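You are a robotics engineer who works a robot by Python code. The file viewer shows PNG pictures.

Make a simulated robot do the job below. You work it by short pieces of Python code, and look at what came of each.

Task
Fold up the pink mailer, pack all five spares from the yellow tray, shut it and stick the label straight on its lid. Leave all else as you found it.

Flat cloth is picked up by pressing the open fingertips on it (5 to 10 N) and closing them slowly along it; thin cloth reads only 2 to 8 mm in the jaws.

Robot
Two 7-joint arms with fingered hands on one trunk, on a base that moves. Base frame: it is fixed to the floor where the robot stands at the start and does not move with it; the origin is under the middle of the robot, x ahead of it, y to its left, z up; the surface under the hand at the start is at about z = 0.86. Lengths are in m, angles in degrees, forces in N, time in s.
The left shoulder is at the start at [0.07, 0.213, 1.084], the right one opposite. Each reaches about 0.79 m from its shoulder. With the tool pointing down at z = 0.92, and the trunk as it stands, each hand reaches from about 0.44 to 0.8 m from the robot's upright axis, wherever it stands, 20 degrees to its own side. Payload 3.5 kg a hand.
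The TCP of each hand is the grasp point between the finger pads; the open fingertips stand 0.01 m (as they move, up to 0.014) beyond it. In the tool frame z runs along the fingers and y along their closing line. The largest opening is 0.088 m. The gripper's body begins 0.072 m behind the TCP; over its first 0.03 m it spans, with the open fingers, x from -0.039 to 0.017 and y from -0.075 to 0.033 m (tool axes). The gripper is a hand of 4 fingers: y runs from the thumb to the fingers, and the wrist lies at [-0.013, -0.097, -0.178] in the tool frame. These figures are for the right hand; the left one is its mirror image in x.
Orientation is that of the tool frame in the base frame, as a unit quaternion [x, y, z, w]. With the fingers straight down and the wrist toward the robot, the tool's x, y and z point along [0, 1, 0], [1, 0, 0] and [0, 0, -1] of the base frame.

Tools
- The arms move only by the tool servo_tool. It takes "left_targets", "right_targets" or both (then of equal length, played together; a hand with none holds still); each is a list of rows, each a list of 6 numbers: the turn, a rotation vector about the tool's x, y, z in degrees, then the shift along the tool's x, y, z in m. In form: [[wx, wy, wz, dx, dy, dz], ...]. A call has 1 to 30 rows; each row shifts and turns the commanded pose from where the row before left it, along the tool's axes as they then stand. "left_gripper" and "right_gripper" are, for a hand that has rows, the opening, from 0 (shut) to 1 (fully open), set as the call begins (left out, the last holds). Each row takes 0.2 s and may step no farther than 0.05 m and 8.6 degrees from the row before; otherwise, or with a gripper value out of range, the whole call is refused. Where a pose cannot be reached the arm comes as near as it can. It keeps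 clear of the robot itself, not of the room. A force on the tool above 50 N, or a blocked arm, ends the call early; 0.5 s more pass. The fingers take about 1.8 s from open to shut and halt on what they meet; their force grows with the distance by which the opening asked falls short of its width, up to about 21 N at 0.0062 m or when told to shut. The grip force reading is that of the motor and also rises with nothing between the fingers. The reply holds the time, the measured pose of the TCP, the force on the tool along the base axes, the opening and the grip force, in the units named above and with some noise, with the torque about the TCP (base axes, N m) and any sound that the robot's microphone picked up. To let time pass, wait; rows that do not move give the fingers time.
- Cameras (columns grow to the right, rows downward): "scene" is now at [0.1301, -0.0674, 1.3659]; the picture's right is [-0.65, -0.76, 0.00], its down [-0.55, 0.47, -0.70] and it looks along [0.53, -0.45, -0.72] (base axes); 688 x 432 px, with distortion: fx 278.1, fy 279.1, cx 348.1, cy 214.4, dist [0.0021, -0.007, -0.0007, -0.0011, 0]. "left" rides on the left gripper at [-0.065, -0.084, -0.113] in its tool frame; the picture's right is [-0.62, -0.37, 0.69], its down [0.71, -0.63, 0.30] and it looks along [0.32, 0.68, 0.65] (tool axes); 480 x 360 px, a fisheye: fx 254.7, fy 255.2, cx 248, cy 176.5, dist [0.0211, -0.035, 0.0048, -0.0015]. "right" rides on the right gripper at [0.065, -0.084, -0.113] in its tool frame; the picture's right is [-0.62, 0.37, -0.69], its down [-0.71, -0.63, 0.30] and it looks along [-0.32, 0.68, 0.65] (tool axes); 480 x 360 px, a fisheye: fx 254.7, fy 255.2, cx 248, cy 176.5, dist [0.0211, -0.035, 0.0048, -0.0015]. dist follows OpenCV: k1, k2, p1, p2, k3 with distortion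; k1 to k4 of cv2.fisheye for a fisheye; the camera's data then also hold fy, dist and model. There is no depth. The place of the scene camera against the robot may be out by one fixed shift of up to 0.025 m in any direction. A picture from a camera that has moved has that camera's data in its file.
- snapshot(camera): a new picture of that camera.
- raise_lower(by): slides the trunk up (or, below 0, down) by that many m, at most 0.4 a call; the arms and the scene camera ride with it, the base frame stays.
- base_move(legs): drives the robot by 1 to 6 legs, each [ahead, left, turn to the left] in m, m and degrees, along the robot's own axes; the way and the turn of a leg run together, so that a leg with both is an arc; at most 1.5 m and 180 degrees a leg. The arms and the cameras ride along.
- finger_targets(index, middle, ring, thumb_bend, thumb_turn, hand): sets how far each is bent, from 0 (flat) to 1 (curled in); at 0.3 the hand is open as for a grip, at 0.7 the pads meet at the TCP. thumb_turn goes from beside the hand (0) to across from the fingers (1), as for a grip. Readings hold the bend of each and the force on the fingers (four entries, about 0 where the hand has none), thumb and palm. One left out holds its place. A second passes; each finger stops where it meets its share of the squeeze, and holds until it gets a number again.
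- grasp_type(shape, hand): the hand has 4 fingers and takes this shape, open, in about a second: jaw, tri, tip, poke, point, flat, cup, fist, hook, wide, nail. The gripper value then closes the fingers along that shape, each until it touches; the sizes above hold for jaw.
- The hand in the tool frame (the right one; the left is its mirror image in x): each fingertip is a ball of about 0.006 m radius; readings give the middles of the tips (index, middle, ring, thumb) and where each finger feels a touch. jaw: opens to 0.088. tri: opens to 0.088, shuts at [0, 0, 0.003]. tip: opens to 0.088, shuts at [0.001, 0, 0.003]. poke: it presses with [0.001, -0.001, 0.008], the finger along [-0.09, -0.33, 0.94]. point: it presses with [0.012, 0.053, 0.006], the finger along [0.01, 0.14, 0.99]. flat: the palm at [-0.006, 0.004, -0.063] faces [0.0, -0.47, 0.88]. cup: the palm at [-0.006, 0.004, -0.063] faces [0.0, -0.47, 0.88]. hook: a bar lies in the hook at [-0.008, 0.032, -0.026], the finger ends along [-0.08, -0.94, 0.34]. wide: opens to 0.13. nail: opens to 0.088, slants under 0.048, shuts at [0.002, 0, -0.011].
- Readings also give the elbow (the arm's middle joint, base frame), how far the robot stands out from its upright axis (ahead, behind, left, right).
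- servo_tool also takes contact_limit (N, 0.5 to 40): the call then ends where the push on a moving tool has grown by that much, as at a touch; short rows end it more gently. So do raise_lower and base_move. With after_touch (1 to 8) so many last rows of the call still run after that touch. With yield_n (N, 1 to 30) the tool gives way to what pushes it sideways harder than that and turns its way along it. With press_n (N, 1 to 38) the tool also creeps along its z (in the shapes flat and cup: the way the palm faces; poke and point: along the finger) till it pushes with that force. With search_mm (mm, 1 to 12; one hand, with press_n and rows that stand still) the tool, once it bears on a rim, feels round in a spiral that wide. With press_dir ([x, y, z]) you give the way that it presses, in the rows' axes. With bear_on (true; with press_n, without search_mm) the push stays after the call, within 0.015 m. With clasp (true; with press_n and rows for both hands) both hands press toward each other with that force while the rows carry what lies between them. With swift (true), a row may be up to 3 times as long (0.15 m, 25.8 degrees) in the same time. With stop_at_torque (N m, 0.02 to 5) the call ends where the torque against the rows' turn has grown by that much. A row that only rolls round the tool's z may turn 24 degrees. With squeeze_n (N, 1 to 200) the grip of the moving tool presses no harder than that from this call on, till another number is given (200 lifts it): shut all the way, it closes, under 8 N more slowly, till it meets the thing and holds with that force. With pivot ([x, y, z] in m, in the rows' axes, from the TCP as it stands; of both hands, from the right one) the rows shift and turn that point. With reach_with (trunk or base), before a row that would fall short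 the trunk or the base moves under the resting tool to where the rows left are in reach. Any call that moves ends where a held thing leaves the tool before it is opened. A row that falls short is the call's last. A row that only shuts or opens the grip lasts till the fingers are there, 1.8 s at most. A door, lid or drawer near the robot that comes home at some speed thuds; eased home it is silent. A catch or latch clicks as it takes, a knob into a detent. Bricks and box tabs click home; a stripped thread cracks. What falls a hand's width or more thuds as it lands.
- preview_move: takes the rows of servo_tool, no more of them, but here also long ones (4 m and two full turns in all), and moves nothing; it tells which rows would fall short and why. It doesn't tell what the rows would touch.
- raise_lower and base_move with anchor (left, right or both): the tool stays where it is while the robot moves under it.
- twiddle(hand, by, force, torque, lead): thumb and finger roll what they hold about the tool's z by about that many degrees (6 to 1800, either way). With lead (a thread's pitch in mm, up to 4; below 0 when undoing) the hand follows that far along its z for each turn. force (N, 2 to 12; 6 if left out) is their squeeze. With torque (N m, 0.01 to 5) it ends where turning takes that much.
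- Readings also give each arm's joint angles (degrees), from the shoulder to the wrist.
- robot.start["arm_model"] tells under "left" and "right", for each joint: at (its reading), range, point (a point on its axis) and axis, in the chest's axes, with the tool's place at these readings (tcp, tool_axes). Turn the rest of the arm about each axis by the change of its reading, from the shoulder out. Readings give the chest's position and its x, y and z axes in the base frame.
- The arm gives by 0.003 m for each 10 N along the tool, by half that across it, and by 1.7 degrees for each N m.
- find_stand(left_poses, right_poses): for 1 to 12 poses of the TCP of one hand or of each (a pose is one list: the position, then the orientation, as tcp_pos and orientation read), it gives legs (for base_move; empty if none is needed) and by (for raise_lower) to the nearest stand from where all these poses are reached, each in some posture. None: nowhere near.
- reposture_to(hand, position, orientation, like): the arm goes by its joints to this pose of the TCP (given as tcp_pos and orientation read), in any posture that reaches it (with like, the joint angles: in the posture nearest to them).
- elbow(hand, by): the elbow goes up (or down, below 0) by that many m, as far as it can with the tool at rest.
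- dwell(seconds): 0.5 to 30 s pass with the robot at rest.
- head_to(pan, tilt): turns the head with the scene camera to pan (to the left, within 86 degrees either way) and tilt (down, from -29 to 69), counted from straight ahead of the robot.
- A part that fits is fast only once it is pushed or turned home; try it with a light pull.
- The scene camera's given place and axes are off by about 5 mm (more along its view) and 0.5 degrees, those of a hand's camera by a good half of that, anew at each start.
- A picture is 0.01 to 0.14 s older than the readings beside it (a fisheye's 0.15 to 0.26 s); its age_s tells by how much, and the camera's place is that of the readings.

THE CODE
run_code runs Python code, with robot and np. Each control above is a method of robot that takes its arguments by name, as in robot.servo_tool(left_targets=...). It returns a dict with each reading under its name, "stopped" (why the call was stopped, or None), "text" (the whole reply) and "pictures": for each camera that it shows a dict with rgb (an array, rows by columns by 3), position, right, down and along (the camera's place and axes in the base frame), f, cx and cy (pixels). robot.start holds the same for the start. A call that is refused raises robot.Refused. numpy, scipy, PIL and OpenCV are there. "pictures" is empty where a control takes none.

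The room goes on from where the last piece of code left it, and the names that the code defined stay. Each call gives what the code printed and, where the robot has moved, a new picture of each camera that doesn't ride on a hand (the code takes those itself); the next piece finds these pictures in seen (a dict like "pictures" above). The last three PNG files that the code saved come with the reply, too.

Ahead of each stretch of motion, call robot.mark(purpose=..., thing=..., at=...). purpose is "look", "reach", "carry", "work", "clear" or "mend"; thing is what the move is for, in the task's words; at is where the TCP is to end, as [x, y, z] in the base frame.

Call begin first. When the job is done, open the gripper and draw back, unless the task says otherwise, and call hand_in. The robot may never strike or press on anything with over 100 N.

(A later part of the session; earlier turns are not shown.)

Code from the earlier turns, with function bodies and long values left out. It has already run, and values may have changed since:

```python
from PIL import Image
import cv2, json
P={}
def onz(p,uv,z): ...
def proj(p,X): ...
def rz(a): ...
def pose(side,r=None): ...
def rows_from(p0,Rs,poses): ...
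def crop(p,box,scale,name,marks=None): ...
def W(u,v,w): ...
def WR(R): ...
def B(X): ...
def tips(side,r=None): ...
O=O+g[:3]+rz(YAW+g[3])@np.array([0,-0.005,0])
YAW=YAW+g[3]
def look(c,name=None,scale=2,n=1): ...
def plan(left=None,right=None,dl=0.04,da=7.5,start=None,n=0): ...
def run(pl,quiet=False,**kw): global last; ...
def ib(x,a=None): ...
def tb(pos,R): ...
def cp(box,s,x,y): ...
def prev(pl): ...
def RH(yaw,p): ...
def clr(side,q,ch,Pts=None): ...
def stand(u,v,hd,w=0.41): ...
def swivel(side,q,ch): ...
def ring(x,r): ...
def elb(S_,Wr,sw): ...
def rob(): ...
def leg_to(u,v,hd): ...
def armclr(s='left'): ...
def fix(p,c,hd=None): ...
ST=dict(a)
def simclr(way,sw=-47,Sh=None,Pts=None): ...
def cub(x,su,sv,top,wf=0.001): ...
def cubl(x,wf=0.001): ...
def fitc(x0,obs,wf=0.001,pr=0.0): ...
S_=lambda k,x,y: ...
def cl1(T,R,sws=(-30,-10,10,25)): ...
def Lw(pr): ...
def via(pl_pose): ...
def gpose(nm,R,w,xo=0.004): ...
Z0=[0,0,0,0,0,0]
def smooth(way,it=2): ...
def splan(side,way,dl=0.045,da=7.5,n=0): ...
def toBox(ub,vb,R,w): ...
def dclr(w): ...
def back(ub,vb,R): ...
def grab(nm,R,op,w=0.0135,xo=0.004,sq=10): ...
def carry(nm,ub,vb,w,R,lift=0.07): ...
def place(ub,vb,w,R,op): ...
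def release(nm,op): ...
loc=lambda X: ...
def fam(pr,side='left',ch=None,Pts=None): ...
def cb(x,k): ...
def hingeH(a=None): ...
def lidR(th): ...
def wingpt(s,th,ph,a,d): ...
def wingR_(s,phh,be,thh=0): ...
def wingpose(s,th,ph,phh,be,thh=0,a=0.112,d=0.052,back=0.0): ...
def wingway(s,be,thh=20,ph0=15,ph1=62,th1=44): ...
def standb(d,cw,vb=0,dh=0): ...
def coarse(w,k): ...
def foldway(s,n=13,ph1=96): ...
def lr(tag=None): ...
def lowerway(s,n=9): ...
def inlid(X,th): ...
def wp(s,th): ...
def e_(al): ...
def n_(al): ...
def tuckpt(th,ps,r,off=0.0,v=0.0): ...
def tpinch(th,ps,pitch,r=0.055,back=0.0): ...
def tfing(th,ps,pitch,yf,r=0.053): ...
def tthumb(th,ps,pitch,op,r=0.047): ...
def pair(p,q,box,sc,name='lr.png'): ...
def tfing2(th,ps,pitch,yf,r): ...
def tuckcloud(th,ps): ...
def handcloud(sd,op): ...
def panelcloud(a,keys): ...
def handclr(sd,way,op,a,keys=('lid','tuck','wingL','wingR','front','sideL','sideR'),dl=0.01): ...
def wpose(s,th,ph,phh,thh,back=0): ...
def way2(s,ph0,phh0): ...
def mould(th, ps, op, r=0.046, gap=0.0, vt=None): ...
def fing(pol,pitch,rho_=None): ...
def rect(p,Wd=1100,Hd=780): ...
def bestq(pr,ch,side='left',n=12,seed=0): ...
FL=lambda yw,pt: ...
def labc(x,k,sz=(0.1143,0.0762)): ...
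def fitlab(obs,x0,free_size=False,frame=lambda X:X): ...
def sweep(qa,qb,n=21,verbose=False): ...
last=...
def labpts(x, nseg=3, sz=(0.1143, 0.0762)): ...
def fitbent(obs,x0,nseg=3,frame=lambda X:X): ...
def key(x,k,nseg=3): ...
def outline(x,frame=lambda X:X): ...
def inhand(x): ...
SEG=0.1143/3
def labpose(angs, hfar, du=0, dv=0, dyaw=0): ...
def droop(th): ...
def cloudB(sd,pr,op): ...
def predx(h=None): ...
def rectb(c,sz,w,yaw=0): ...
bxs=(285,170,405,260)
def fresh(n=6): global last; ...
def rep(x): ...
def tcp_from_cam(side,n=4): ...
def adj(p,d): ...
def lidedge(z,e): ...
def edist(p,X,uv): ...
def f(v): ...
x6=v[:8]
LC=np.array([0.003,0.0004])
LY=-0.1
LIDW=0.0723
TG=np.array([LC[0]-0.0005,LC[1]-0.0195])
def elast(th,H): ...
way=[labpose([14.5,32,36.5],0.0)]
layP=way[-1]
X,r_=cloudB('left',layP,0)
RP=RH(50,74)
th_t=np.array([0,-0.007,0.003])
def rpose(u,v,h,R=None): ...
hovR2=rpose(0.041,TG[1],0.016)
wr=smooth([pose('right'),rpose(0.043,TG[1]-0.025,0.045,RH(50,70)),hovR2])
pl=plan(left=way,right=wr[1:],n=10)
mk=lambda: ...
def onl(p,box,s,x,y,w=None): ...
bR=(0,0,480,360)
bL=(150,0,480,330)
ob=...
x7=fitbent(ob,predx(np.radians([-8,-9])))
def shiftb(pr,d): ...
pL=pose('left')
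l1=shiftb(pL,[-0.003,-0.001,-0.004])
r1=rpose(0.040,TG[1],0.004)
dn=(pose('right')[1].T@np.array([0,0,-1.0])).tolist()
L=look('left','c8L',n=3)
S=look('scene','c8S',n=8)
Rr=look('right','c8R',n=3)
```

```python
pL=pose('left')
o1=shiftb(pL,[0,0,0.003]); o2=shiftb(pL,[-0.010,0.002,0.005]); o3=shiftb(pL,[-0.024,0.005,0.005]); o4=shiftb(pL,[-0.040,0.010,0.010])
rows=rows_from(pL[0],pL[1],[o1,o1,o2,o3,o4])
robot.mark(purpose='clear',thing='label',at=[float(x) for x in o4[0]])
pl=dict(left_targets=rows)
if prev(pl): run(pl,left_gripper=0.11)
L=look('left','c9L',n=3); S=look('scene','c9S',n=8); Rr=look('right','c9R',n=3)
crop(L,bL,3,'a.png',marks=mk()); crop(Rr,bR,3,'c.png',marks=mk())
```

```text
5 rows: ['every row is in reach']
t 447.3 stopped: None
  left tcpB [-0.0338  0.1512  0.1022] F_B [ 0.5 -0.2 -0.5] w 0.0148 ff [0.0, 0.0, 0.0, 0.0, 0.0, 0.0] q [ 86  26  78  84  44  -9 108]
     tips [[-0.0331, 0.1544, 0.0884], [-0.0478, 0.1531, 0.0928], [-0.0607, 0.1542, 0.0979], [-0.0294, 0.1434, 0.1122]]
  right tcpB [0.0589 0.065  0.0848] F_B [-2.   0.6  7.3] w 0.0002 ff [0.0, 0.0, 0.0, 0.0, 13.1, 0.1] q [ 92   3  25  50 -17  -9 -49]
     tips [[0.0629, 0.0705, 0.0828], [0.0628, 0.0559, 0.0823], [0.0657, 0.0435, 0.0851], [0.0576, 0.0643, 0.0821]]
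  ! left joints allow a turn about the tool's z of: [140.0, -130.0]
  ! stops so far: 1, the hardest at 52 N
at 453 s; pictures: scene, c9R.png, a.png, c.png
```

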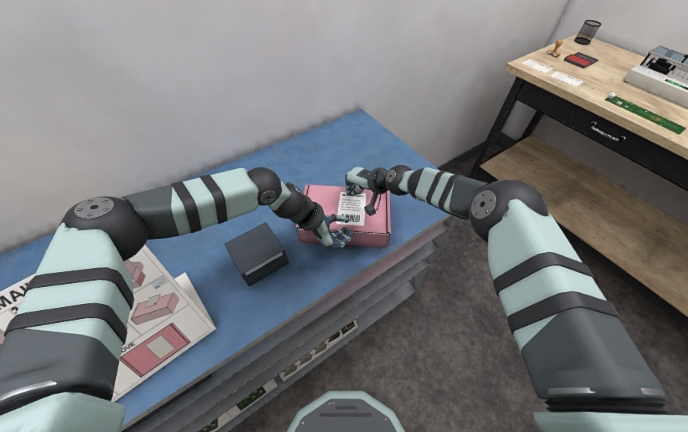

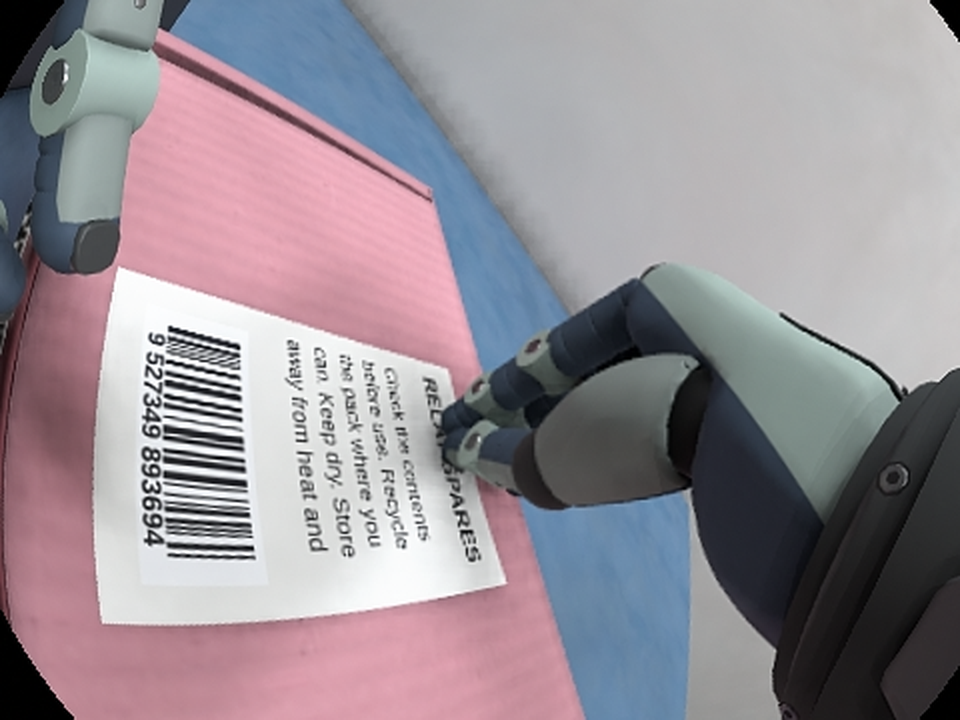

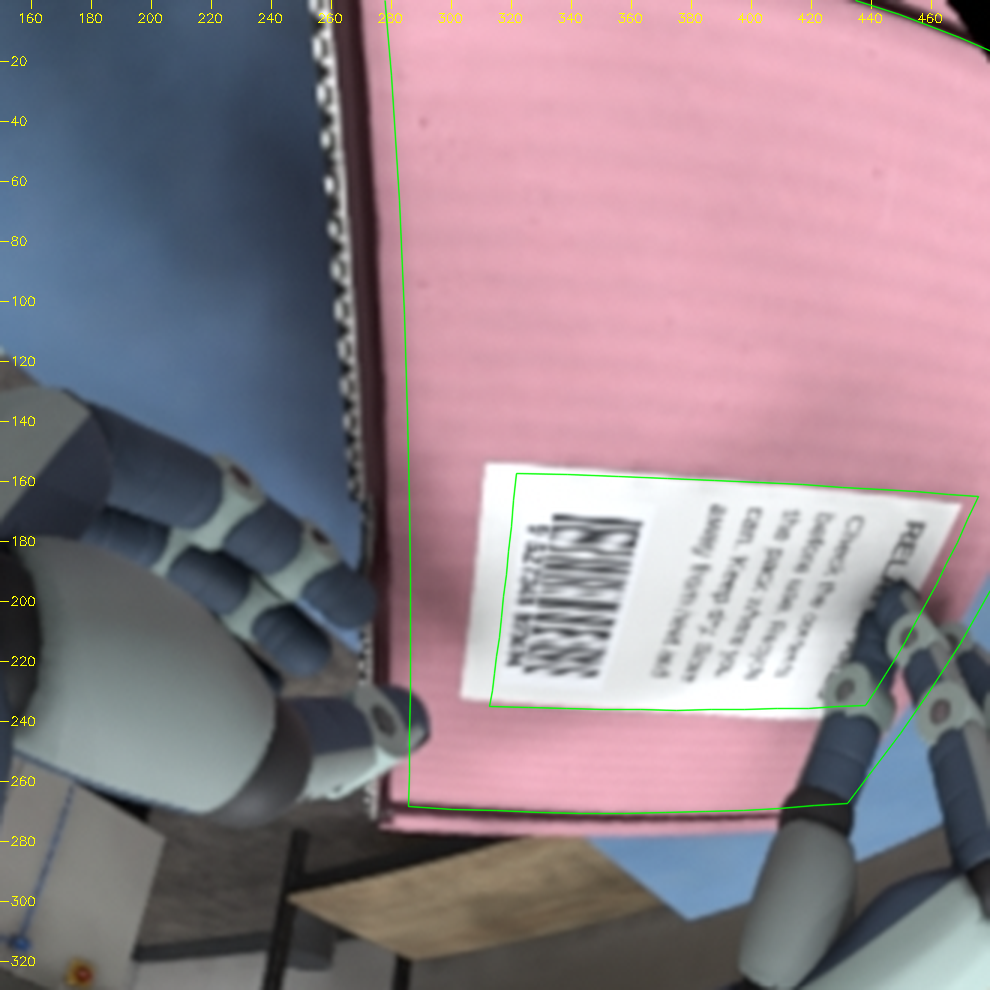

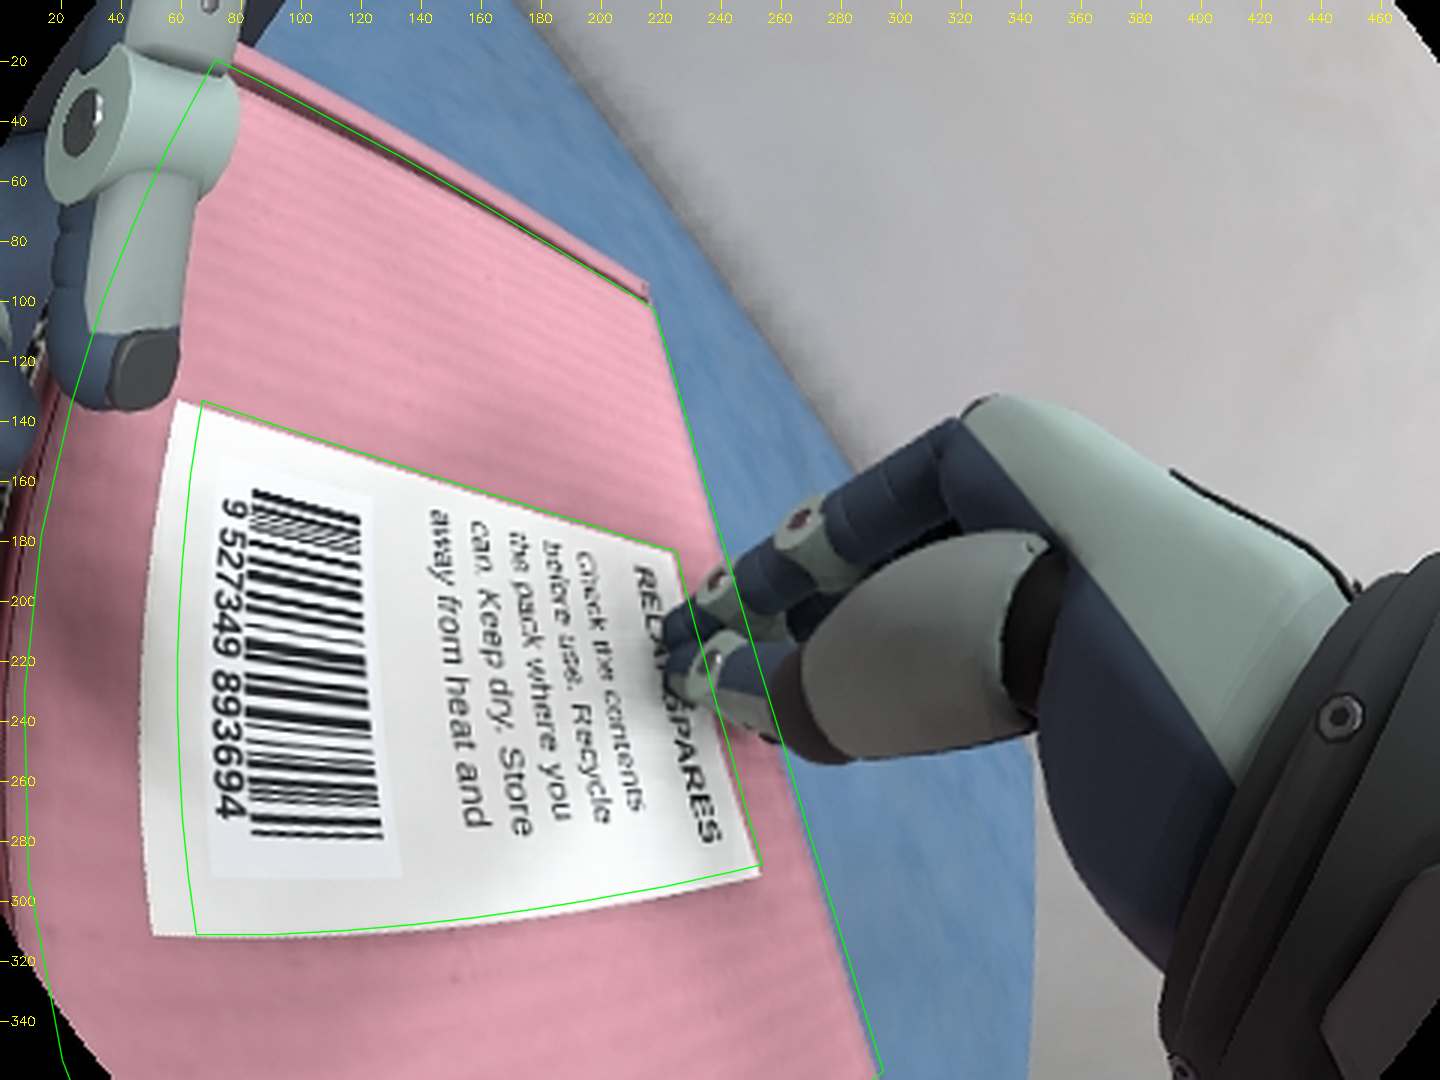

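```python
def line(pts):
    pts=np.array(pts); c=pts.mean(0); d=np.linalg.svd(pts-c)[2][0]; return c,d
def ang(pts,ax):
    c,d=line(pts); d=d*np.sign(d[ax]); a=np.degrees(np.arctan2(d[1],d[0]))-(90 if ax==1 else 0); return c.round(4),round(a,2)
def orthob(p,w=None,res=0.0004,ext=(-0.11,0.11,-0.15,0.15)):
    us=np.arange(ext[1],ext[0],-res); vs=np.arange(ext[3],ext[2],-res); V,U=np.meshgrid(vs,us)
    Xb=np.stack([U.ravel(),V.ravel(),np.full(U.size,LIDW if w is None else w)],1)
    X=(Xb@rz(ST['yaw']).T+[ST['u'],ST['v'],0])@rz(YAW).T+O
    uv=proj(p,X).astype(np.float32); im=cv2.remap(p['rgb'],uv[:,0].reshape(U.shape),uv[:,1].reshape(U.shape),cv2.INTER_CUBIC)
    for u in np.arange(-0.1,0.101,0.02):
        y=int(round((ext[1]-u)/res)); cv2.line(im,(0,y),(10,y),(255,255,0),1); cv2.putText(im,'%.2f'%u,(12,y+4),0,0.4,(255,255,0),1)
    for v in np.arange(-0.14,0.141,0.02):
        x=int(round((ext[3]-v)/res)); cv2.line(im,(x,0),(x,10),(255,255,0),1); cv2.putText(im,'%.2f'%v,(x-14,24),0,0.4,(255,255,0),1)
    return im
Image.fromarray(np.vstack([np.hstack([orthob(L,0.074),orthob(Rr,0.074)]),np.hstack([orthob(S,0.074),orthob(P['c4S'],0.074)])])).save('a.png')
```

```text
at 453 s; pictures: a.png
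```

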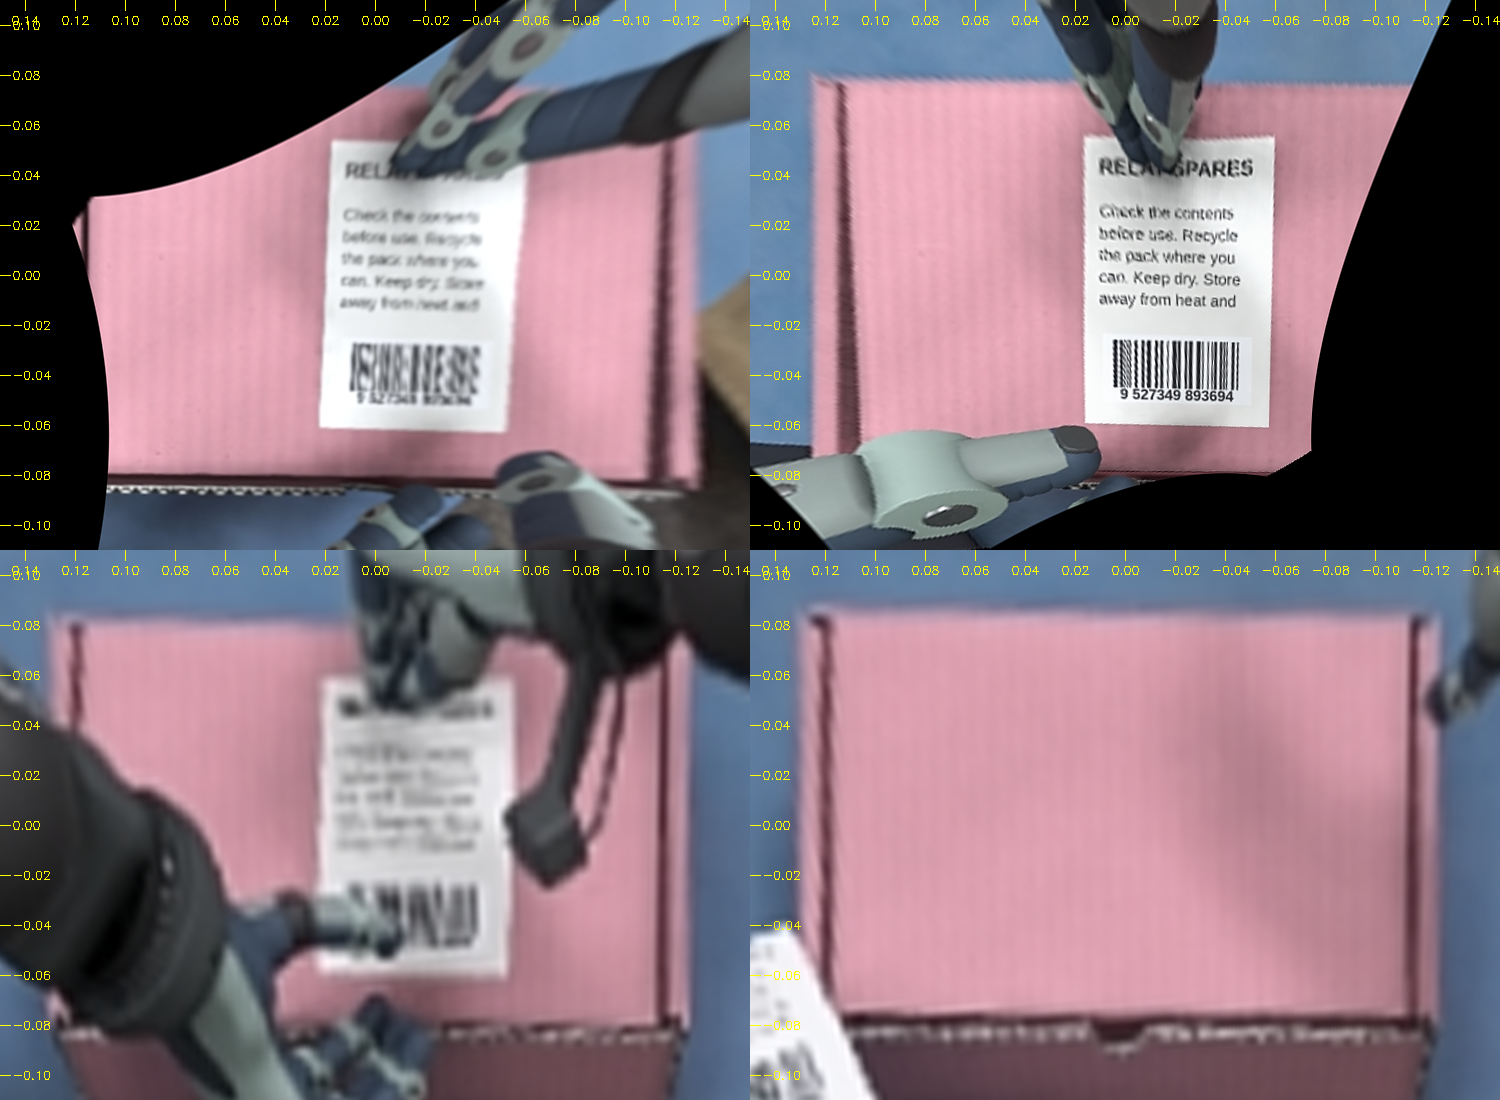

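```python
pL=pose('left')
e1=shiftb(pL,[-0.015,0.015,0.045]); e2=shiftb(pL,[-0.045,0.10,0.085]); e2=(e2[0],WR(rz(8))@WR(np.eye(3)).T@e2[1])
pl,w=splan('left',[e1,e2],dl=0.03)
if prev(pl):
    robot.mark(purpose='clear',thing='label',at=[float(x) for x in e2[0]])
    run(pl,left_gripper=0.6); armclr()
    pR=pose('right'); t0=ib(B(tips('right')[3])); print('thumb',t0)
    endp=shiftb(pR,[-0.047-t0[0],-0.019-t0[1],0])
    pl=plan(right=[endp],dl=0.008)
    if prev(pl):
        robot.mark(purpose='work',thing='label',at=[float(x) for x in endp[0]])
        dn=(pR[1].T@np.array([0,0,-1.0])).tolist()
        run(pl,press_n=7,press_dir=dn); print(ib(B(tips('right')[3])))
L=look('left','d1L',n=3); S=look('scene','d1S',n=8); Rr=look('right','d1R',n=3)
Image.fromarray(np.vstack([np.hstack([orthob(L,0.074),orthob(Rr,0.074)]),np.hstack([orthob(S,0.074),orthob(P['c9S'],0.074)])])).save('a.png')
```

```text
5 rows: ['every row is in reach']
t 456.8 stopped: None
  left tcpB [-0.0048  0.2587  0.1881] F_B [-0.6  0.3  0.4] w 0.0785 ff [0.0, 0.0, 0.0, 0.0, 0.0, 0.0] q [ 94  49  83 109  53  -7 118]
     tips [[-0.0177, 0.2717, 0.1473], [-0.0306, 0.2678, 0.1526], [-0.0438, 0.2683, 0.157], [0.0134, 0.2406, 0.2266]]
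  right tcpB [0.0588 0.0649 0.0846] F_B [-2.   0.2  8.9] w 0.0002 ff [0.1, 0.0, 0.1, 0.1, 15.1, 0.0] q [ 92   3  25  49 -17  -9 -49]
     tips [[0.0628, 0.0704, 0.0826], [0.0628, 0.0558, 0.0821], [0.0656, 0.0433, 0.0849], [0.0575, 0.0642, 0.0819]]
  ! left joints allow a turn about the tool's z of: [90.0, -100.0]
  ! stops so far: 1, the hardest at 52 N
rob [ -0.483   0.479 -36.303] chest w 0.412 elbow [-0.005  0.648  0.425] swivel -77 clear [0.134 0.121 0.164 0.145]
thumb [ 0.0422 -0.0152  0.0819]
12 rows: ['every row is in reach']
t 460.0 stopped: None
  left tcpB [-0.0045  0.2587  0.1878] F_B [0.3 0.3 0.4] w 0.0781 ff [0.0, 0.0, 0.0, 0.1, 0.0, 0.1] q [ 94  50  83 109  53  -7 118]
     tips [[-0.0174, 0.2718, 0.147], [-0.0303, 0.2678, 0.1523], [-0.0435, 0.2684, 0.1567], [0.0138, 0.2405, 0.2263]]
  right tcpB [-0.0111  0.1185  0.0815] F_B [ 1.9 -1.3  6.6] w 0.0002 ff [0.0, 0.0, 0.0, 0.1, 14.6, 0.1] q [104   8  22  83 -19  12 -54]
     tips [[-0.0071, 0.124, 0.0795], [-0.0066, 0.1101, 0.0794], [-0.0044, 0.097, 0.0819], [-0.011, 0.1173, 0.081]]
  ! right joints allow a turn about the tool's z of: [120.0, -80.0]
  ! stops so far: 1, the hardest at 52 N
[-0.0445 -0.018   0.081 ]
at 460 s; pictures: scene, d1S.png, d1R.png, a.png
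```

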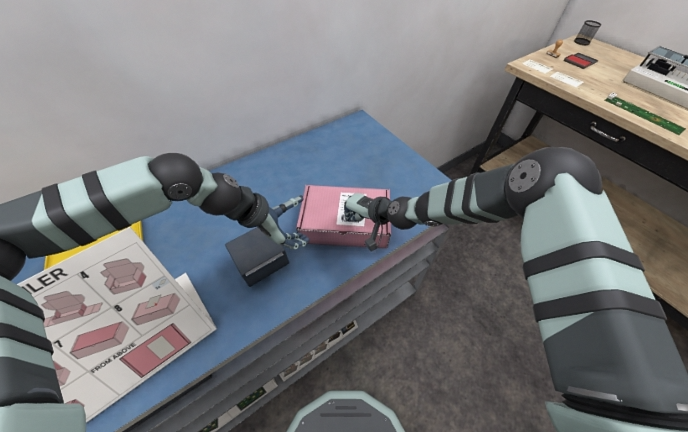

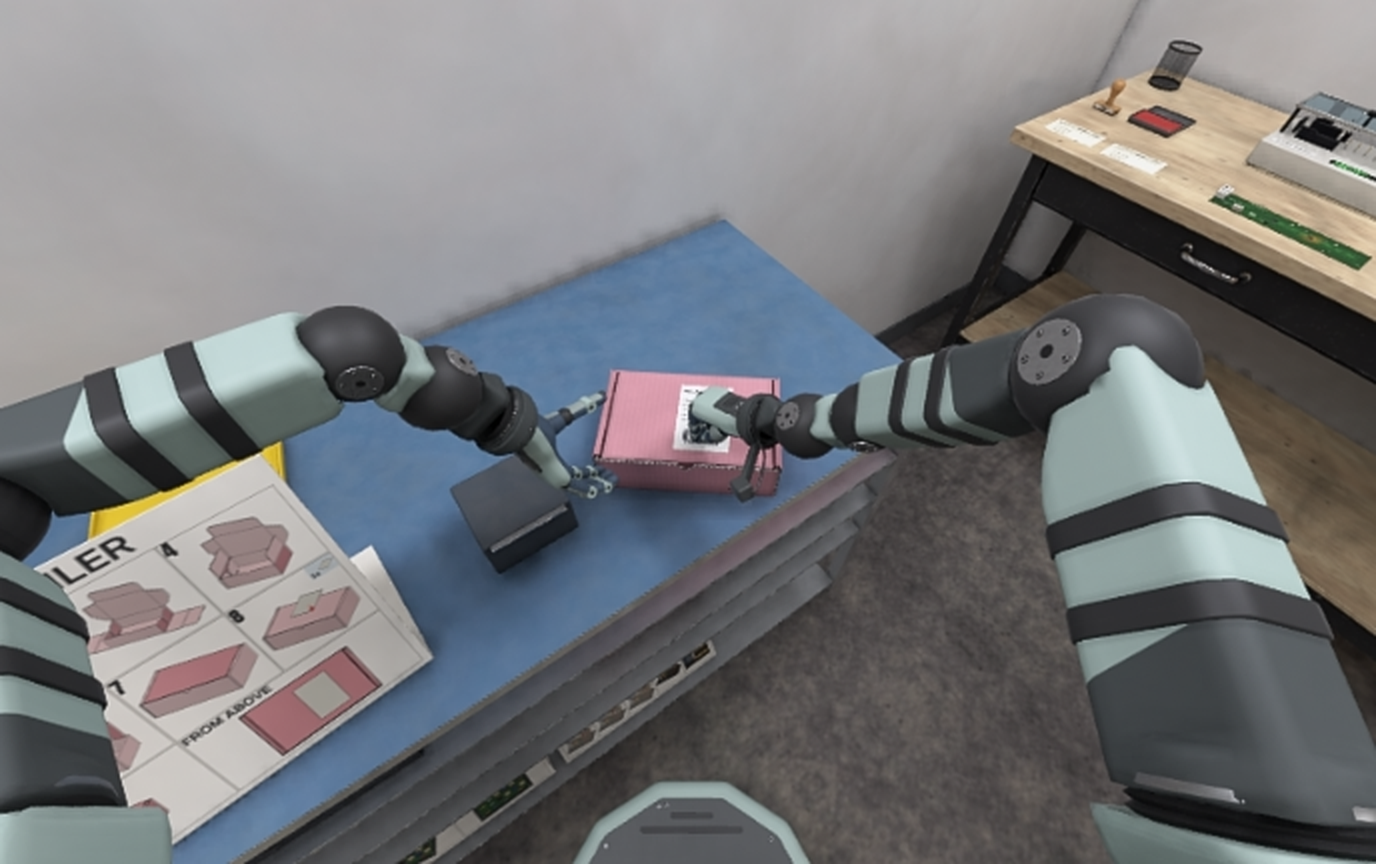

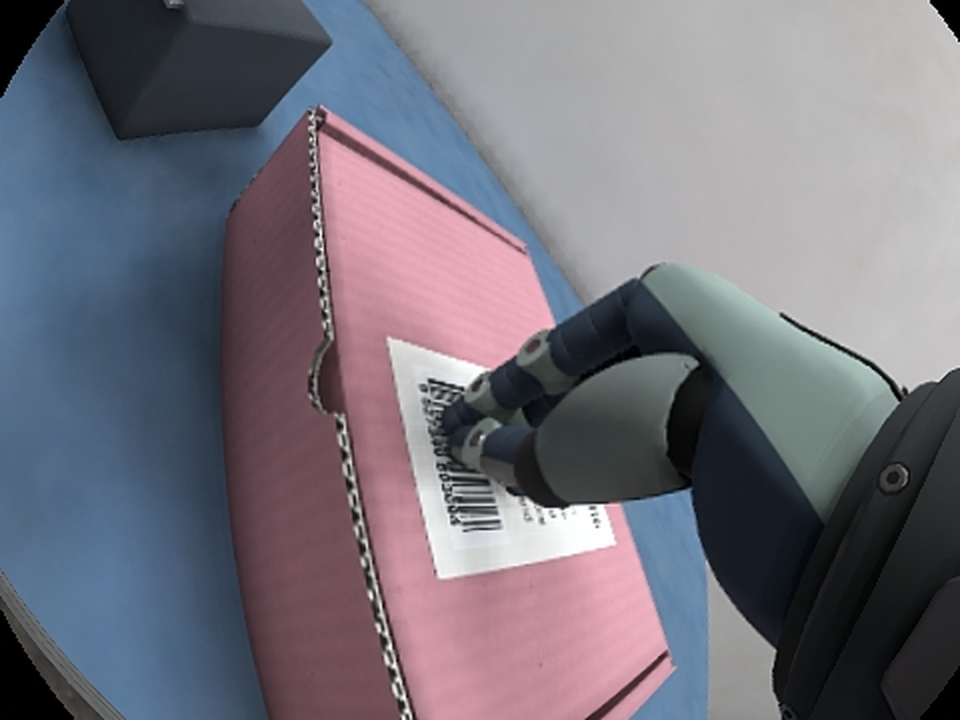

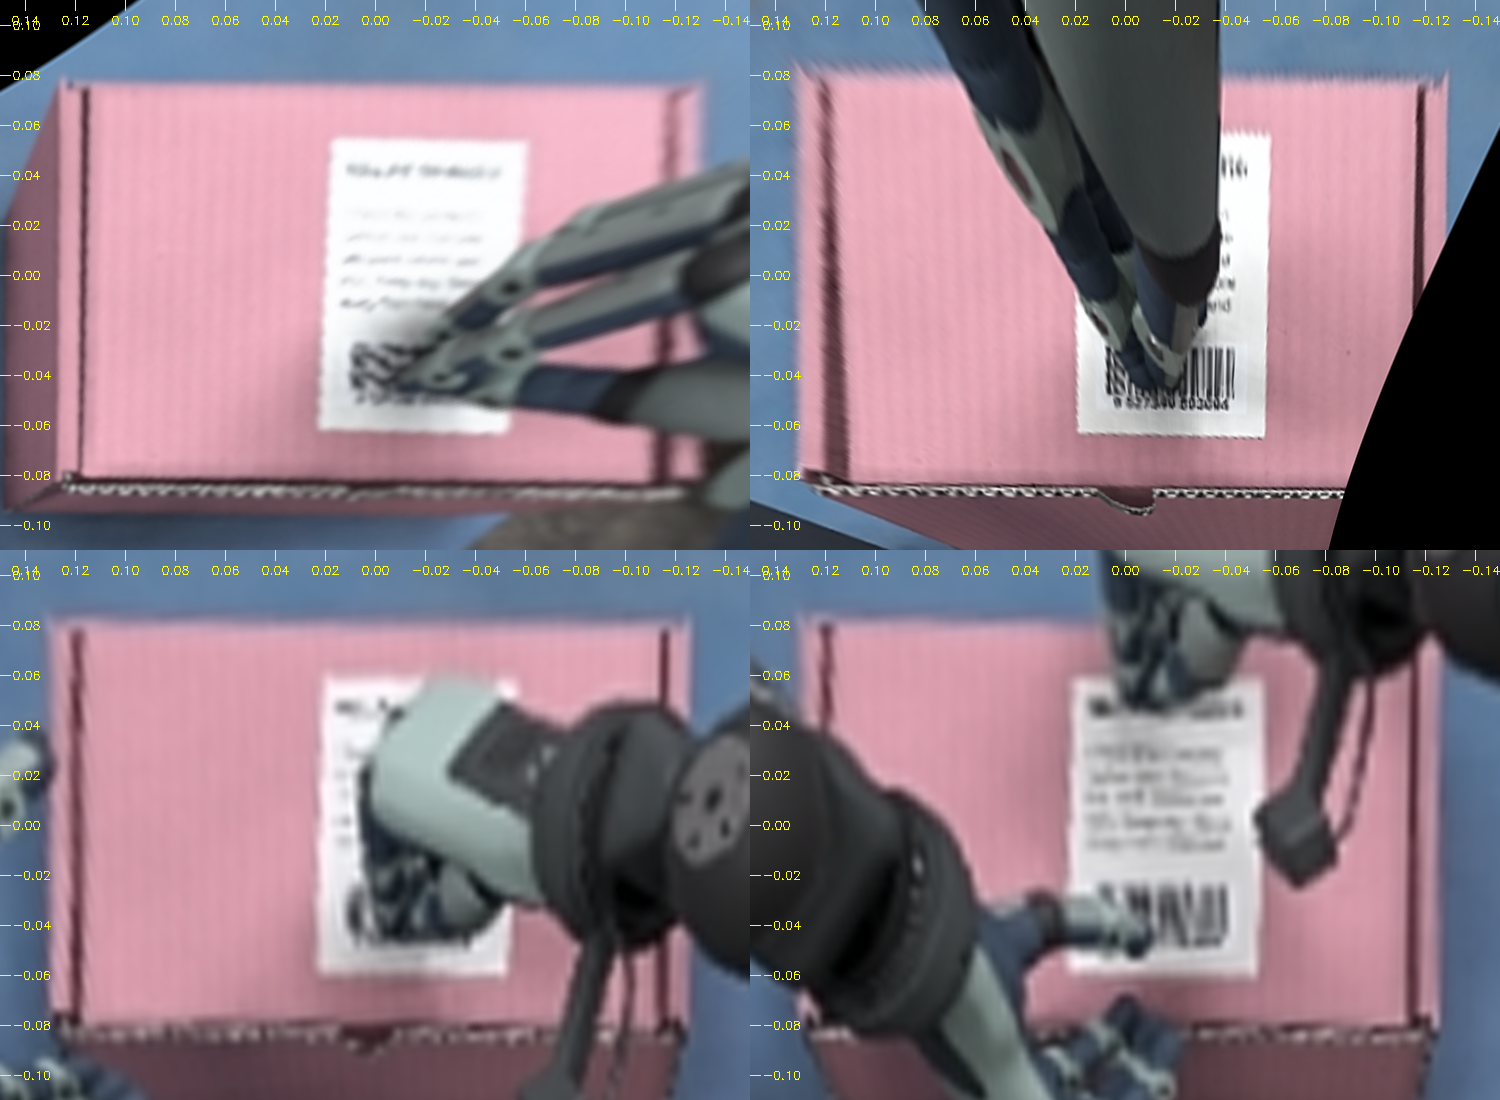

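```python
S2=look('scene',None,n=16)
crop(S2,(0,220,230,400),6,'b.png')
print([k for k in P if 'card' in k.lower() or k.startswith('s')][:40])
```

```text
['scene', 's1', 's2', 's3', 's4', 's5', 's6', 's7', 's8', 's9', 's10', 's12', 's13', 's15', 's16', 's17', 's18', 's19', 's20', 's21', 's22', 's23', 's25', 's26', 's27', 's28', 's29', 's30', 's31', 's32', 's33', 's34', 's35', 's0.png', 's3b', 's4b', 's5b', 's6b', 's8b']
at 460 s; pictures: b.png
```

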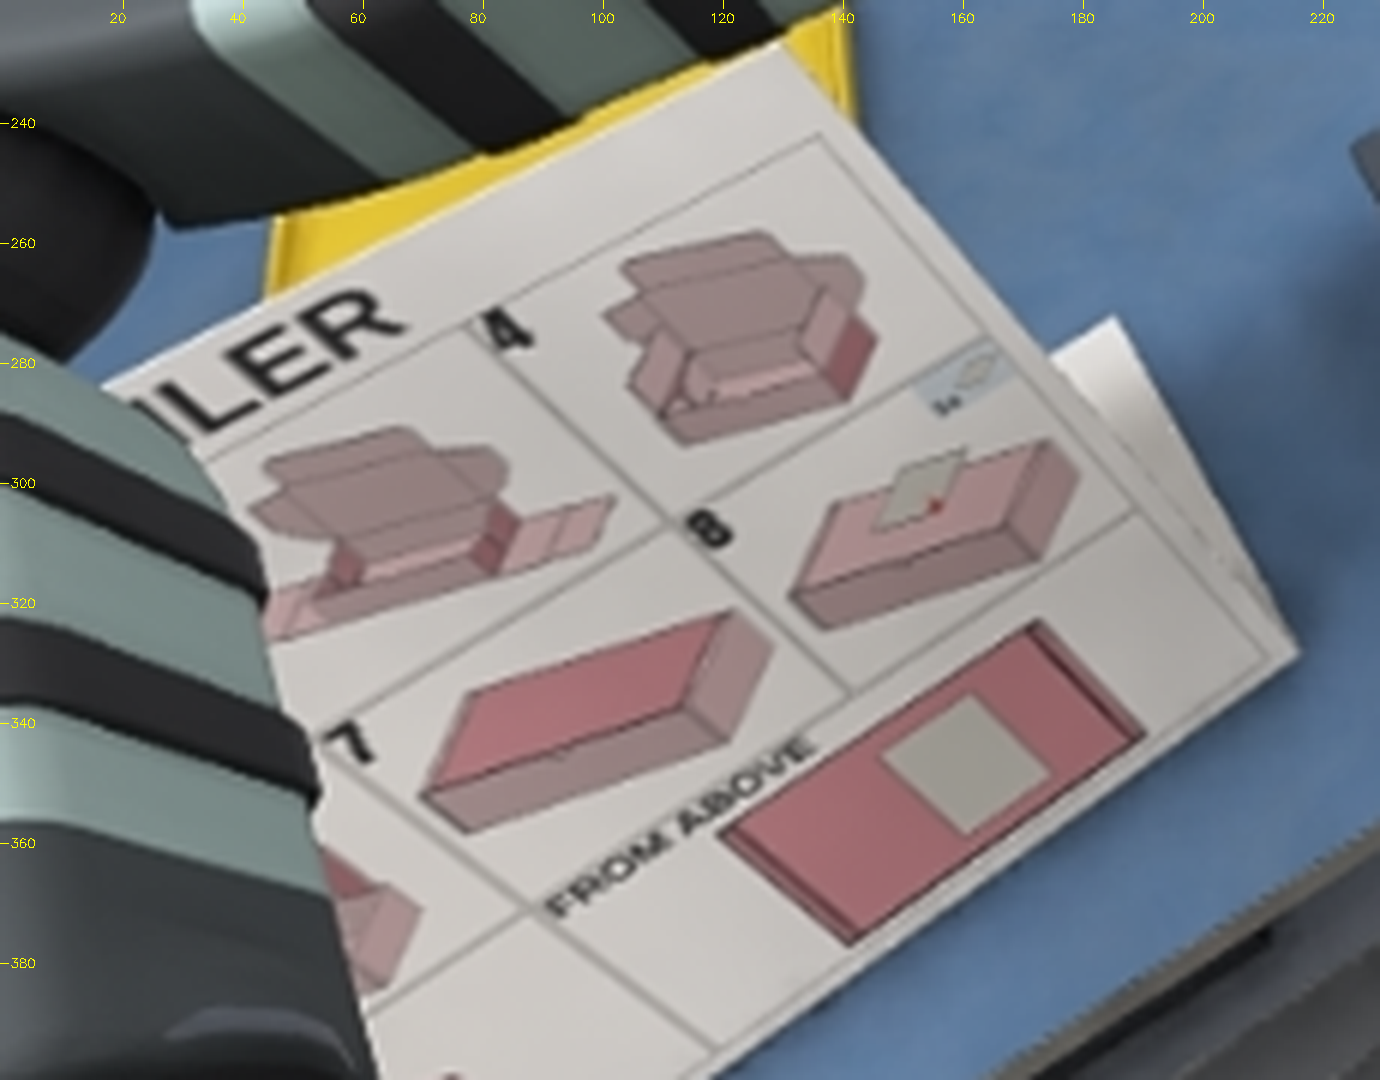

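```python
pR=pose('right'); t0=ib(B(tips('right')[3]))
pts=[(-0.052,0.009),(0.042,0.008),(0.042,-0.044),(-0.050,-0.042)]
way=[pR]+[shiftb(pR,[u-t0[0],v-t0[1],0]) for u,v in pts]
# small rounded corners
w=[way[0]]
for i in range(1,len(way)-1):
    for j in (i-1,i+1):
        d=way[j][0]-way[i][0]; w.append((way[i][0]+d/np.linalg.norm(d)*0.006,pR[1]))
w.append(way[-1])
pl=plan(right=w[1:],dl=0.0105); print(len(pl['right_targets']))
if prev(pl):
    robot.mark(purpose='work',thing='label',at=[float(x) for x in way[-1][0]])
    dn=(pR[1].T@np.array([0,0,-1.0])).tolist()
    run(pl,press_n=7,press_dir=dn); print(ib(B(tips('right')[3]))); print([x for x in last['text'].split('\n') if 'sound' in x or 'heard' in x])
L=look('left','d2L',n=3); S=look('scene','d2S',n=8); Rr=look('right','d2R',n=3)
Image.fromarray(np.vstack([np.hstack([orthob(L,0.074),orthob(Rr,0.074)]),np.hstack([orthob(S,0.074),orthob(P['d1S'],0.074)])])).save('a.png')
```

```text
25
25 rows: ['every row is in reach']
t 465.5 stopped: None
  left tcpB [-0.0044  0.2587  0.1877] F_B [ 0.7 -0.   0.5] w 0.0781 ff [0.0, 0.0, 0.1, 0.0, 0.0, 0.1] q [ 94  50  83 109  53  -7 118]
     tips [[-0.0173, 0.2718, 0.1469], [-0.0302, 0.2678, 0.1522], [-0.0434, 0.2684, 0.1566], [0.0139, 0.2405, 0.2262]]
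  right tcpB [-0.0302  0.1034  0.0816] F_B [ 0.8 -1.2  7.3] w 0.0002 ff [0.0, 0.0, 0.0, 0.1, 0.0, 0.0] q [105  10  18  86 -22  12 -56]
     tips [[-0.0262, 0.1089, 0.0796], [-0.0257, 0.0949, 0.0795], [-0.0235, 0.0818, 0.082], [-0.0301, 0.1022, 0.0811]]
  ! right joints allow a turn about the tool's z of: [130.0, -90.0]
  ! stops so far: 1, the hardest at 52 N
[-0.0496 -0.0418  0.0811]
[]
at 465 s; pictures: scene, d2S.png, d2R.png, a.png
```

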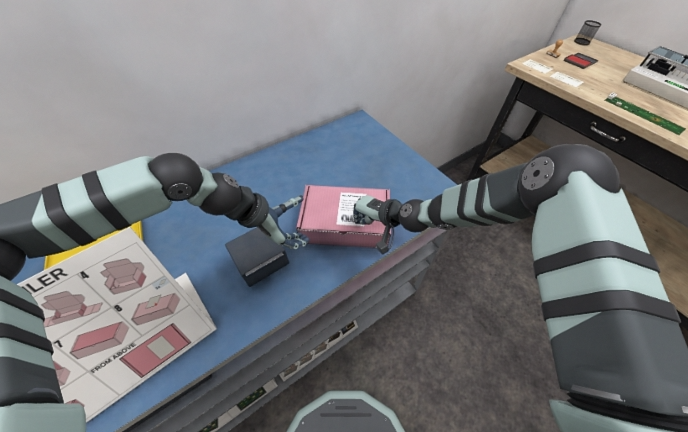

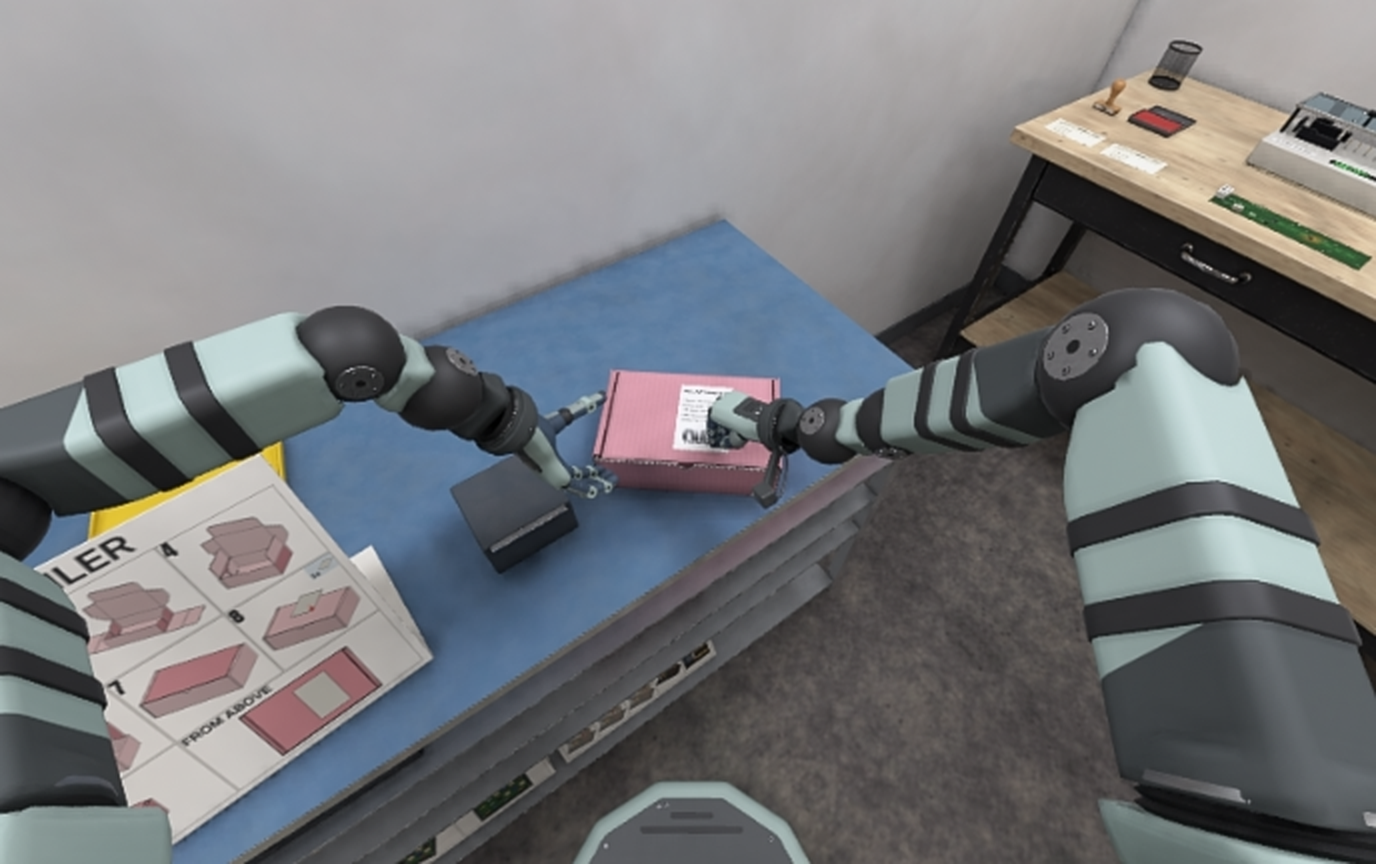

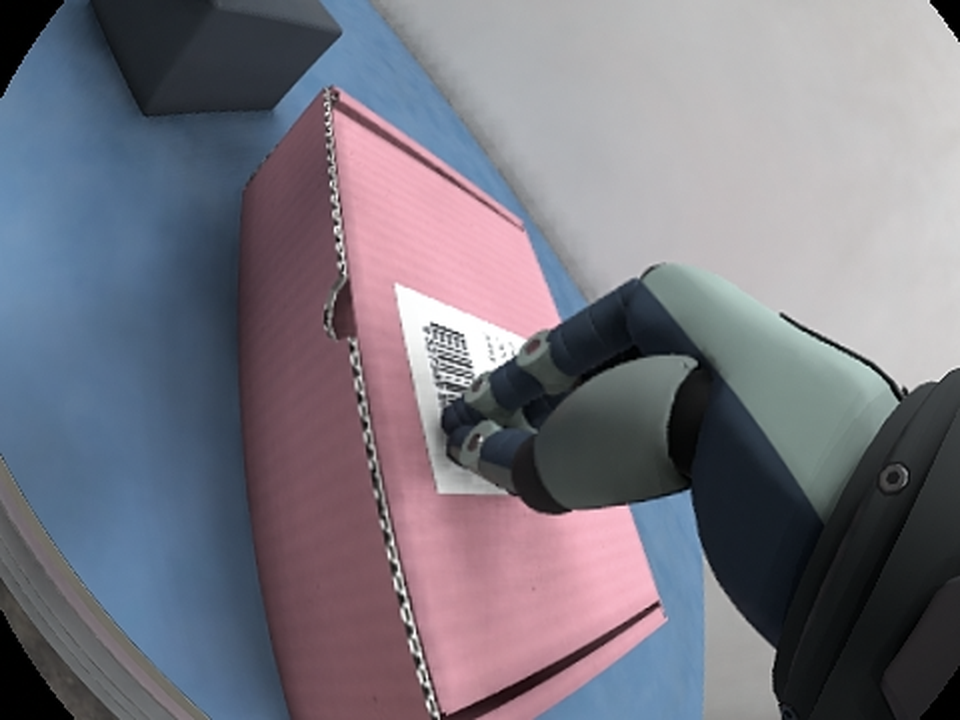

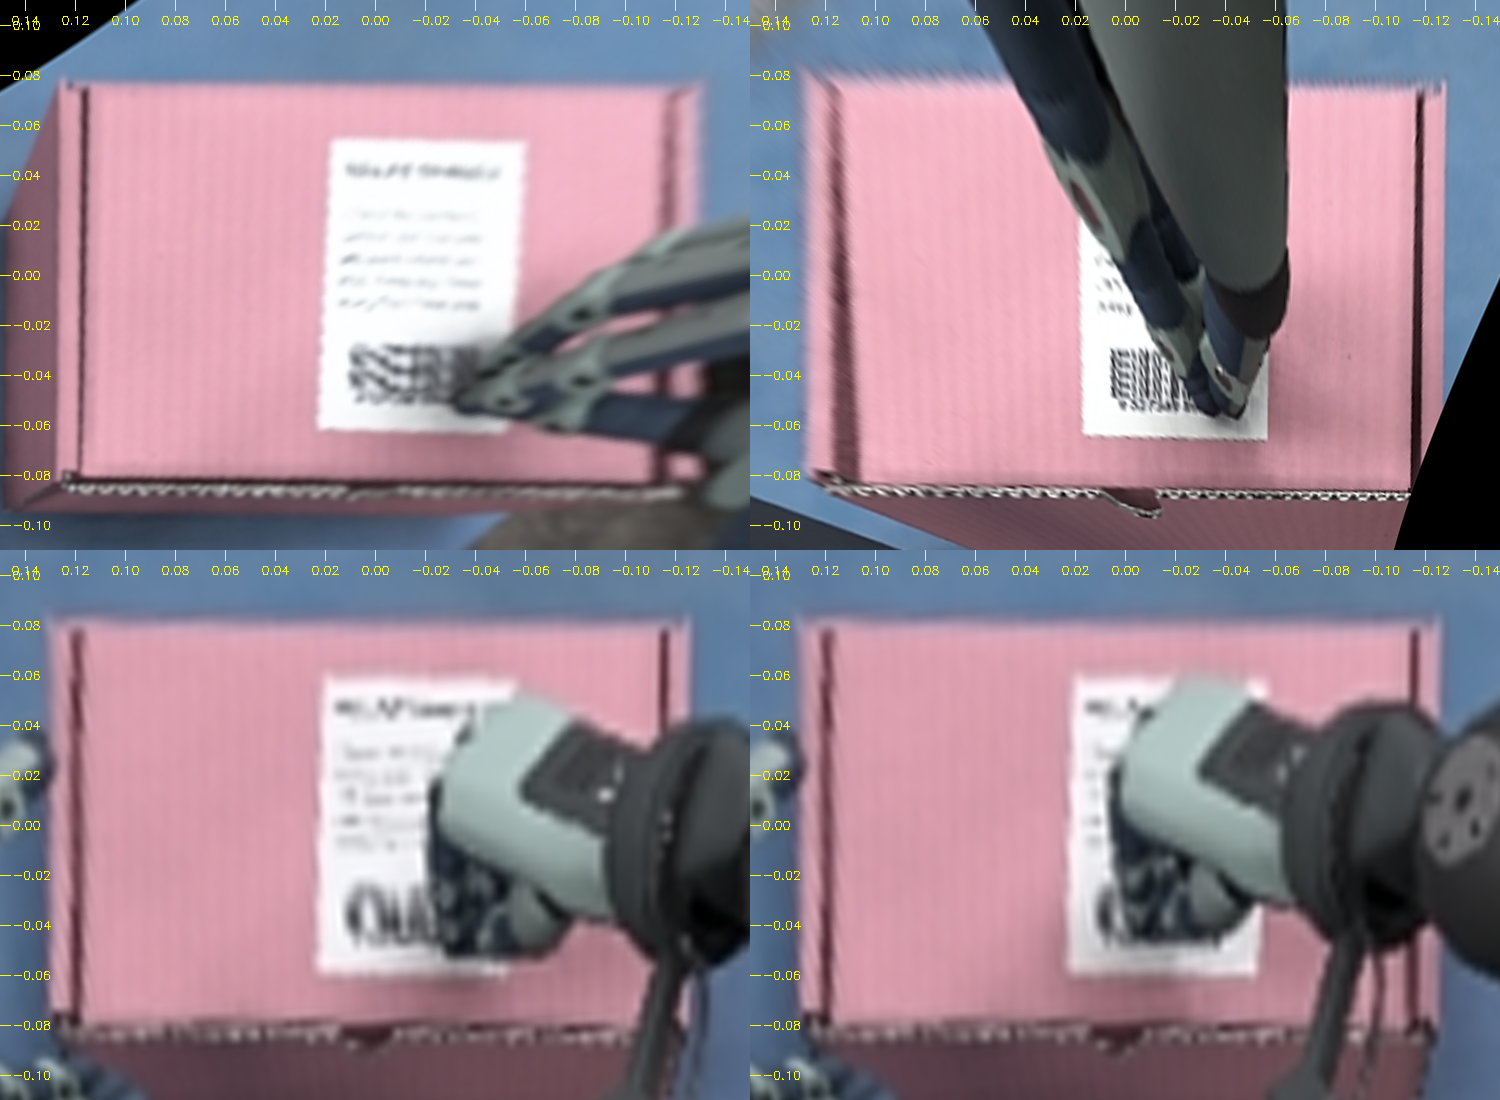

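```python
pR=pose('right')
e1=shiftb(pR,[0,-0.005,0.06]); e2=shiftb(pR,[-0.02,-0.12,0.125])
pl,w=splan('right',[e1,e2],dl=0.03)
if prev(pl):
    robot.mark(purpose='clear',thing='pink mailer',at=[float(x) for x in e2[0]])
    run(pl,right_gripper=1)
L=look('left','d3L',n=4); Rr=look('right','d3R',n=4); S=look('scene','d3S',n=12)
Image.fromarray(np.vstack([np.hstack([orthob(L,0.074),orthob(Rr,0.074)]),np.hstack([orthob(S,0.074),orthob(P['c4S'],0.074)])])).save('a.png')
Image.fromarray(np.hstack([L['rgb'],Rr['rgb']])).resize((1920,720),Image.LANCZOS).save('lr.png')
```

```text
7 rows: ['every row is in reach']
t 467.5 stopped: None
  left tcpB [-0.0057  0.2569  0.1864] F_B [-0.2  0.4  0. ] w 0.0781 ff [0.0, 0.0, 0.0, 0.0, 0.1, 0.1] q [ 94  49  83 109  53  -7 118]
     tips [[-0.0186, 0.27, 0.1456], [-0.0315, 0.2661, 0.1509], [-0.0447, 0.2666, 0.1553], [0.0125, 0.2388, 0.2249]]
  right tcpB [-0.1242  0.0247  0.2054] F_B [ 0.2 -0.1 -0.2] w 0.0871 ff [0.1, 0.0, 0.0, 0.1, 0.0, 0.0] q [132  26   6 105 -26  -1 -62]
     tips [[-0.0808, 0.0374, 0.2151], [-0.0742, 0.0244, 0.2167], [-0.0733, 0.011, 0.2195], [-0.172, 0.016, 0.1901]]
  ! right joints allow a turn about the tool's z of: [270.0, -170.0]
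  ! stops so far: 1, the hardest at 52 N
at 467 s; pictures: scene, d3S.png, a.png, lr.png
```

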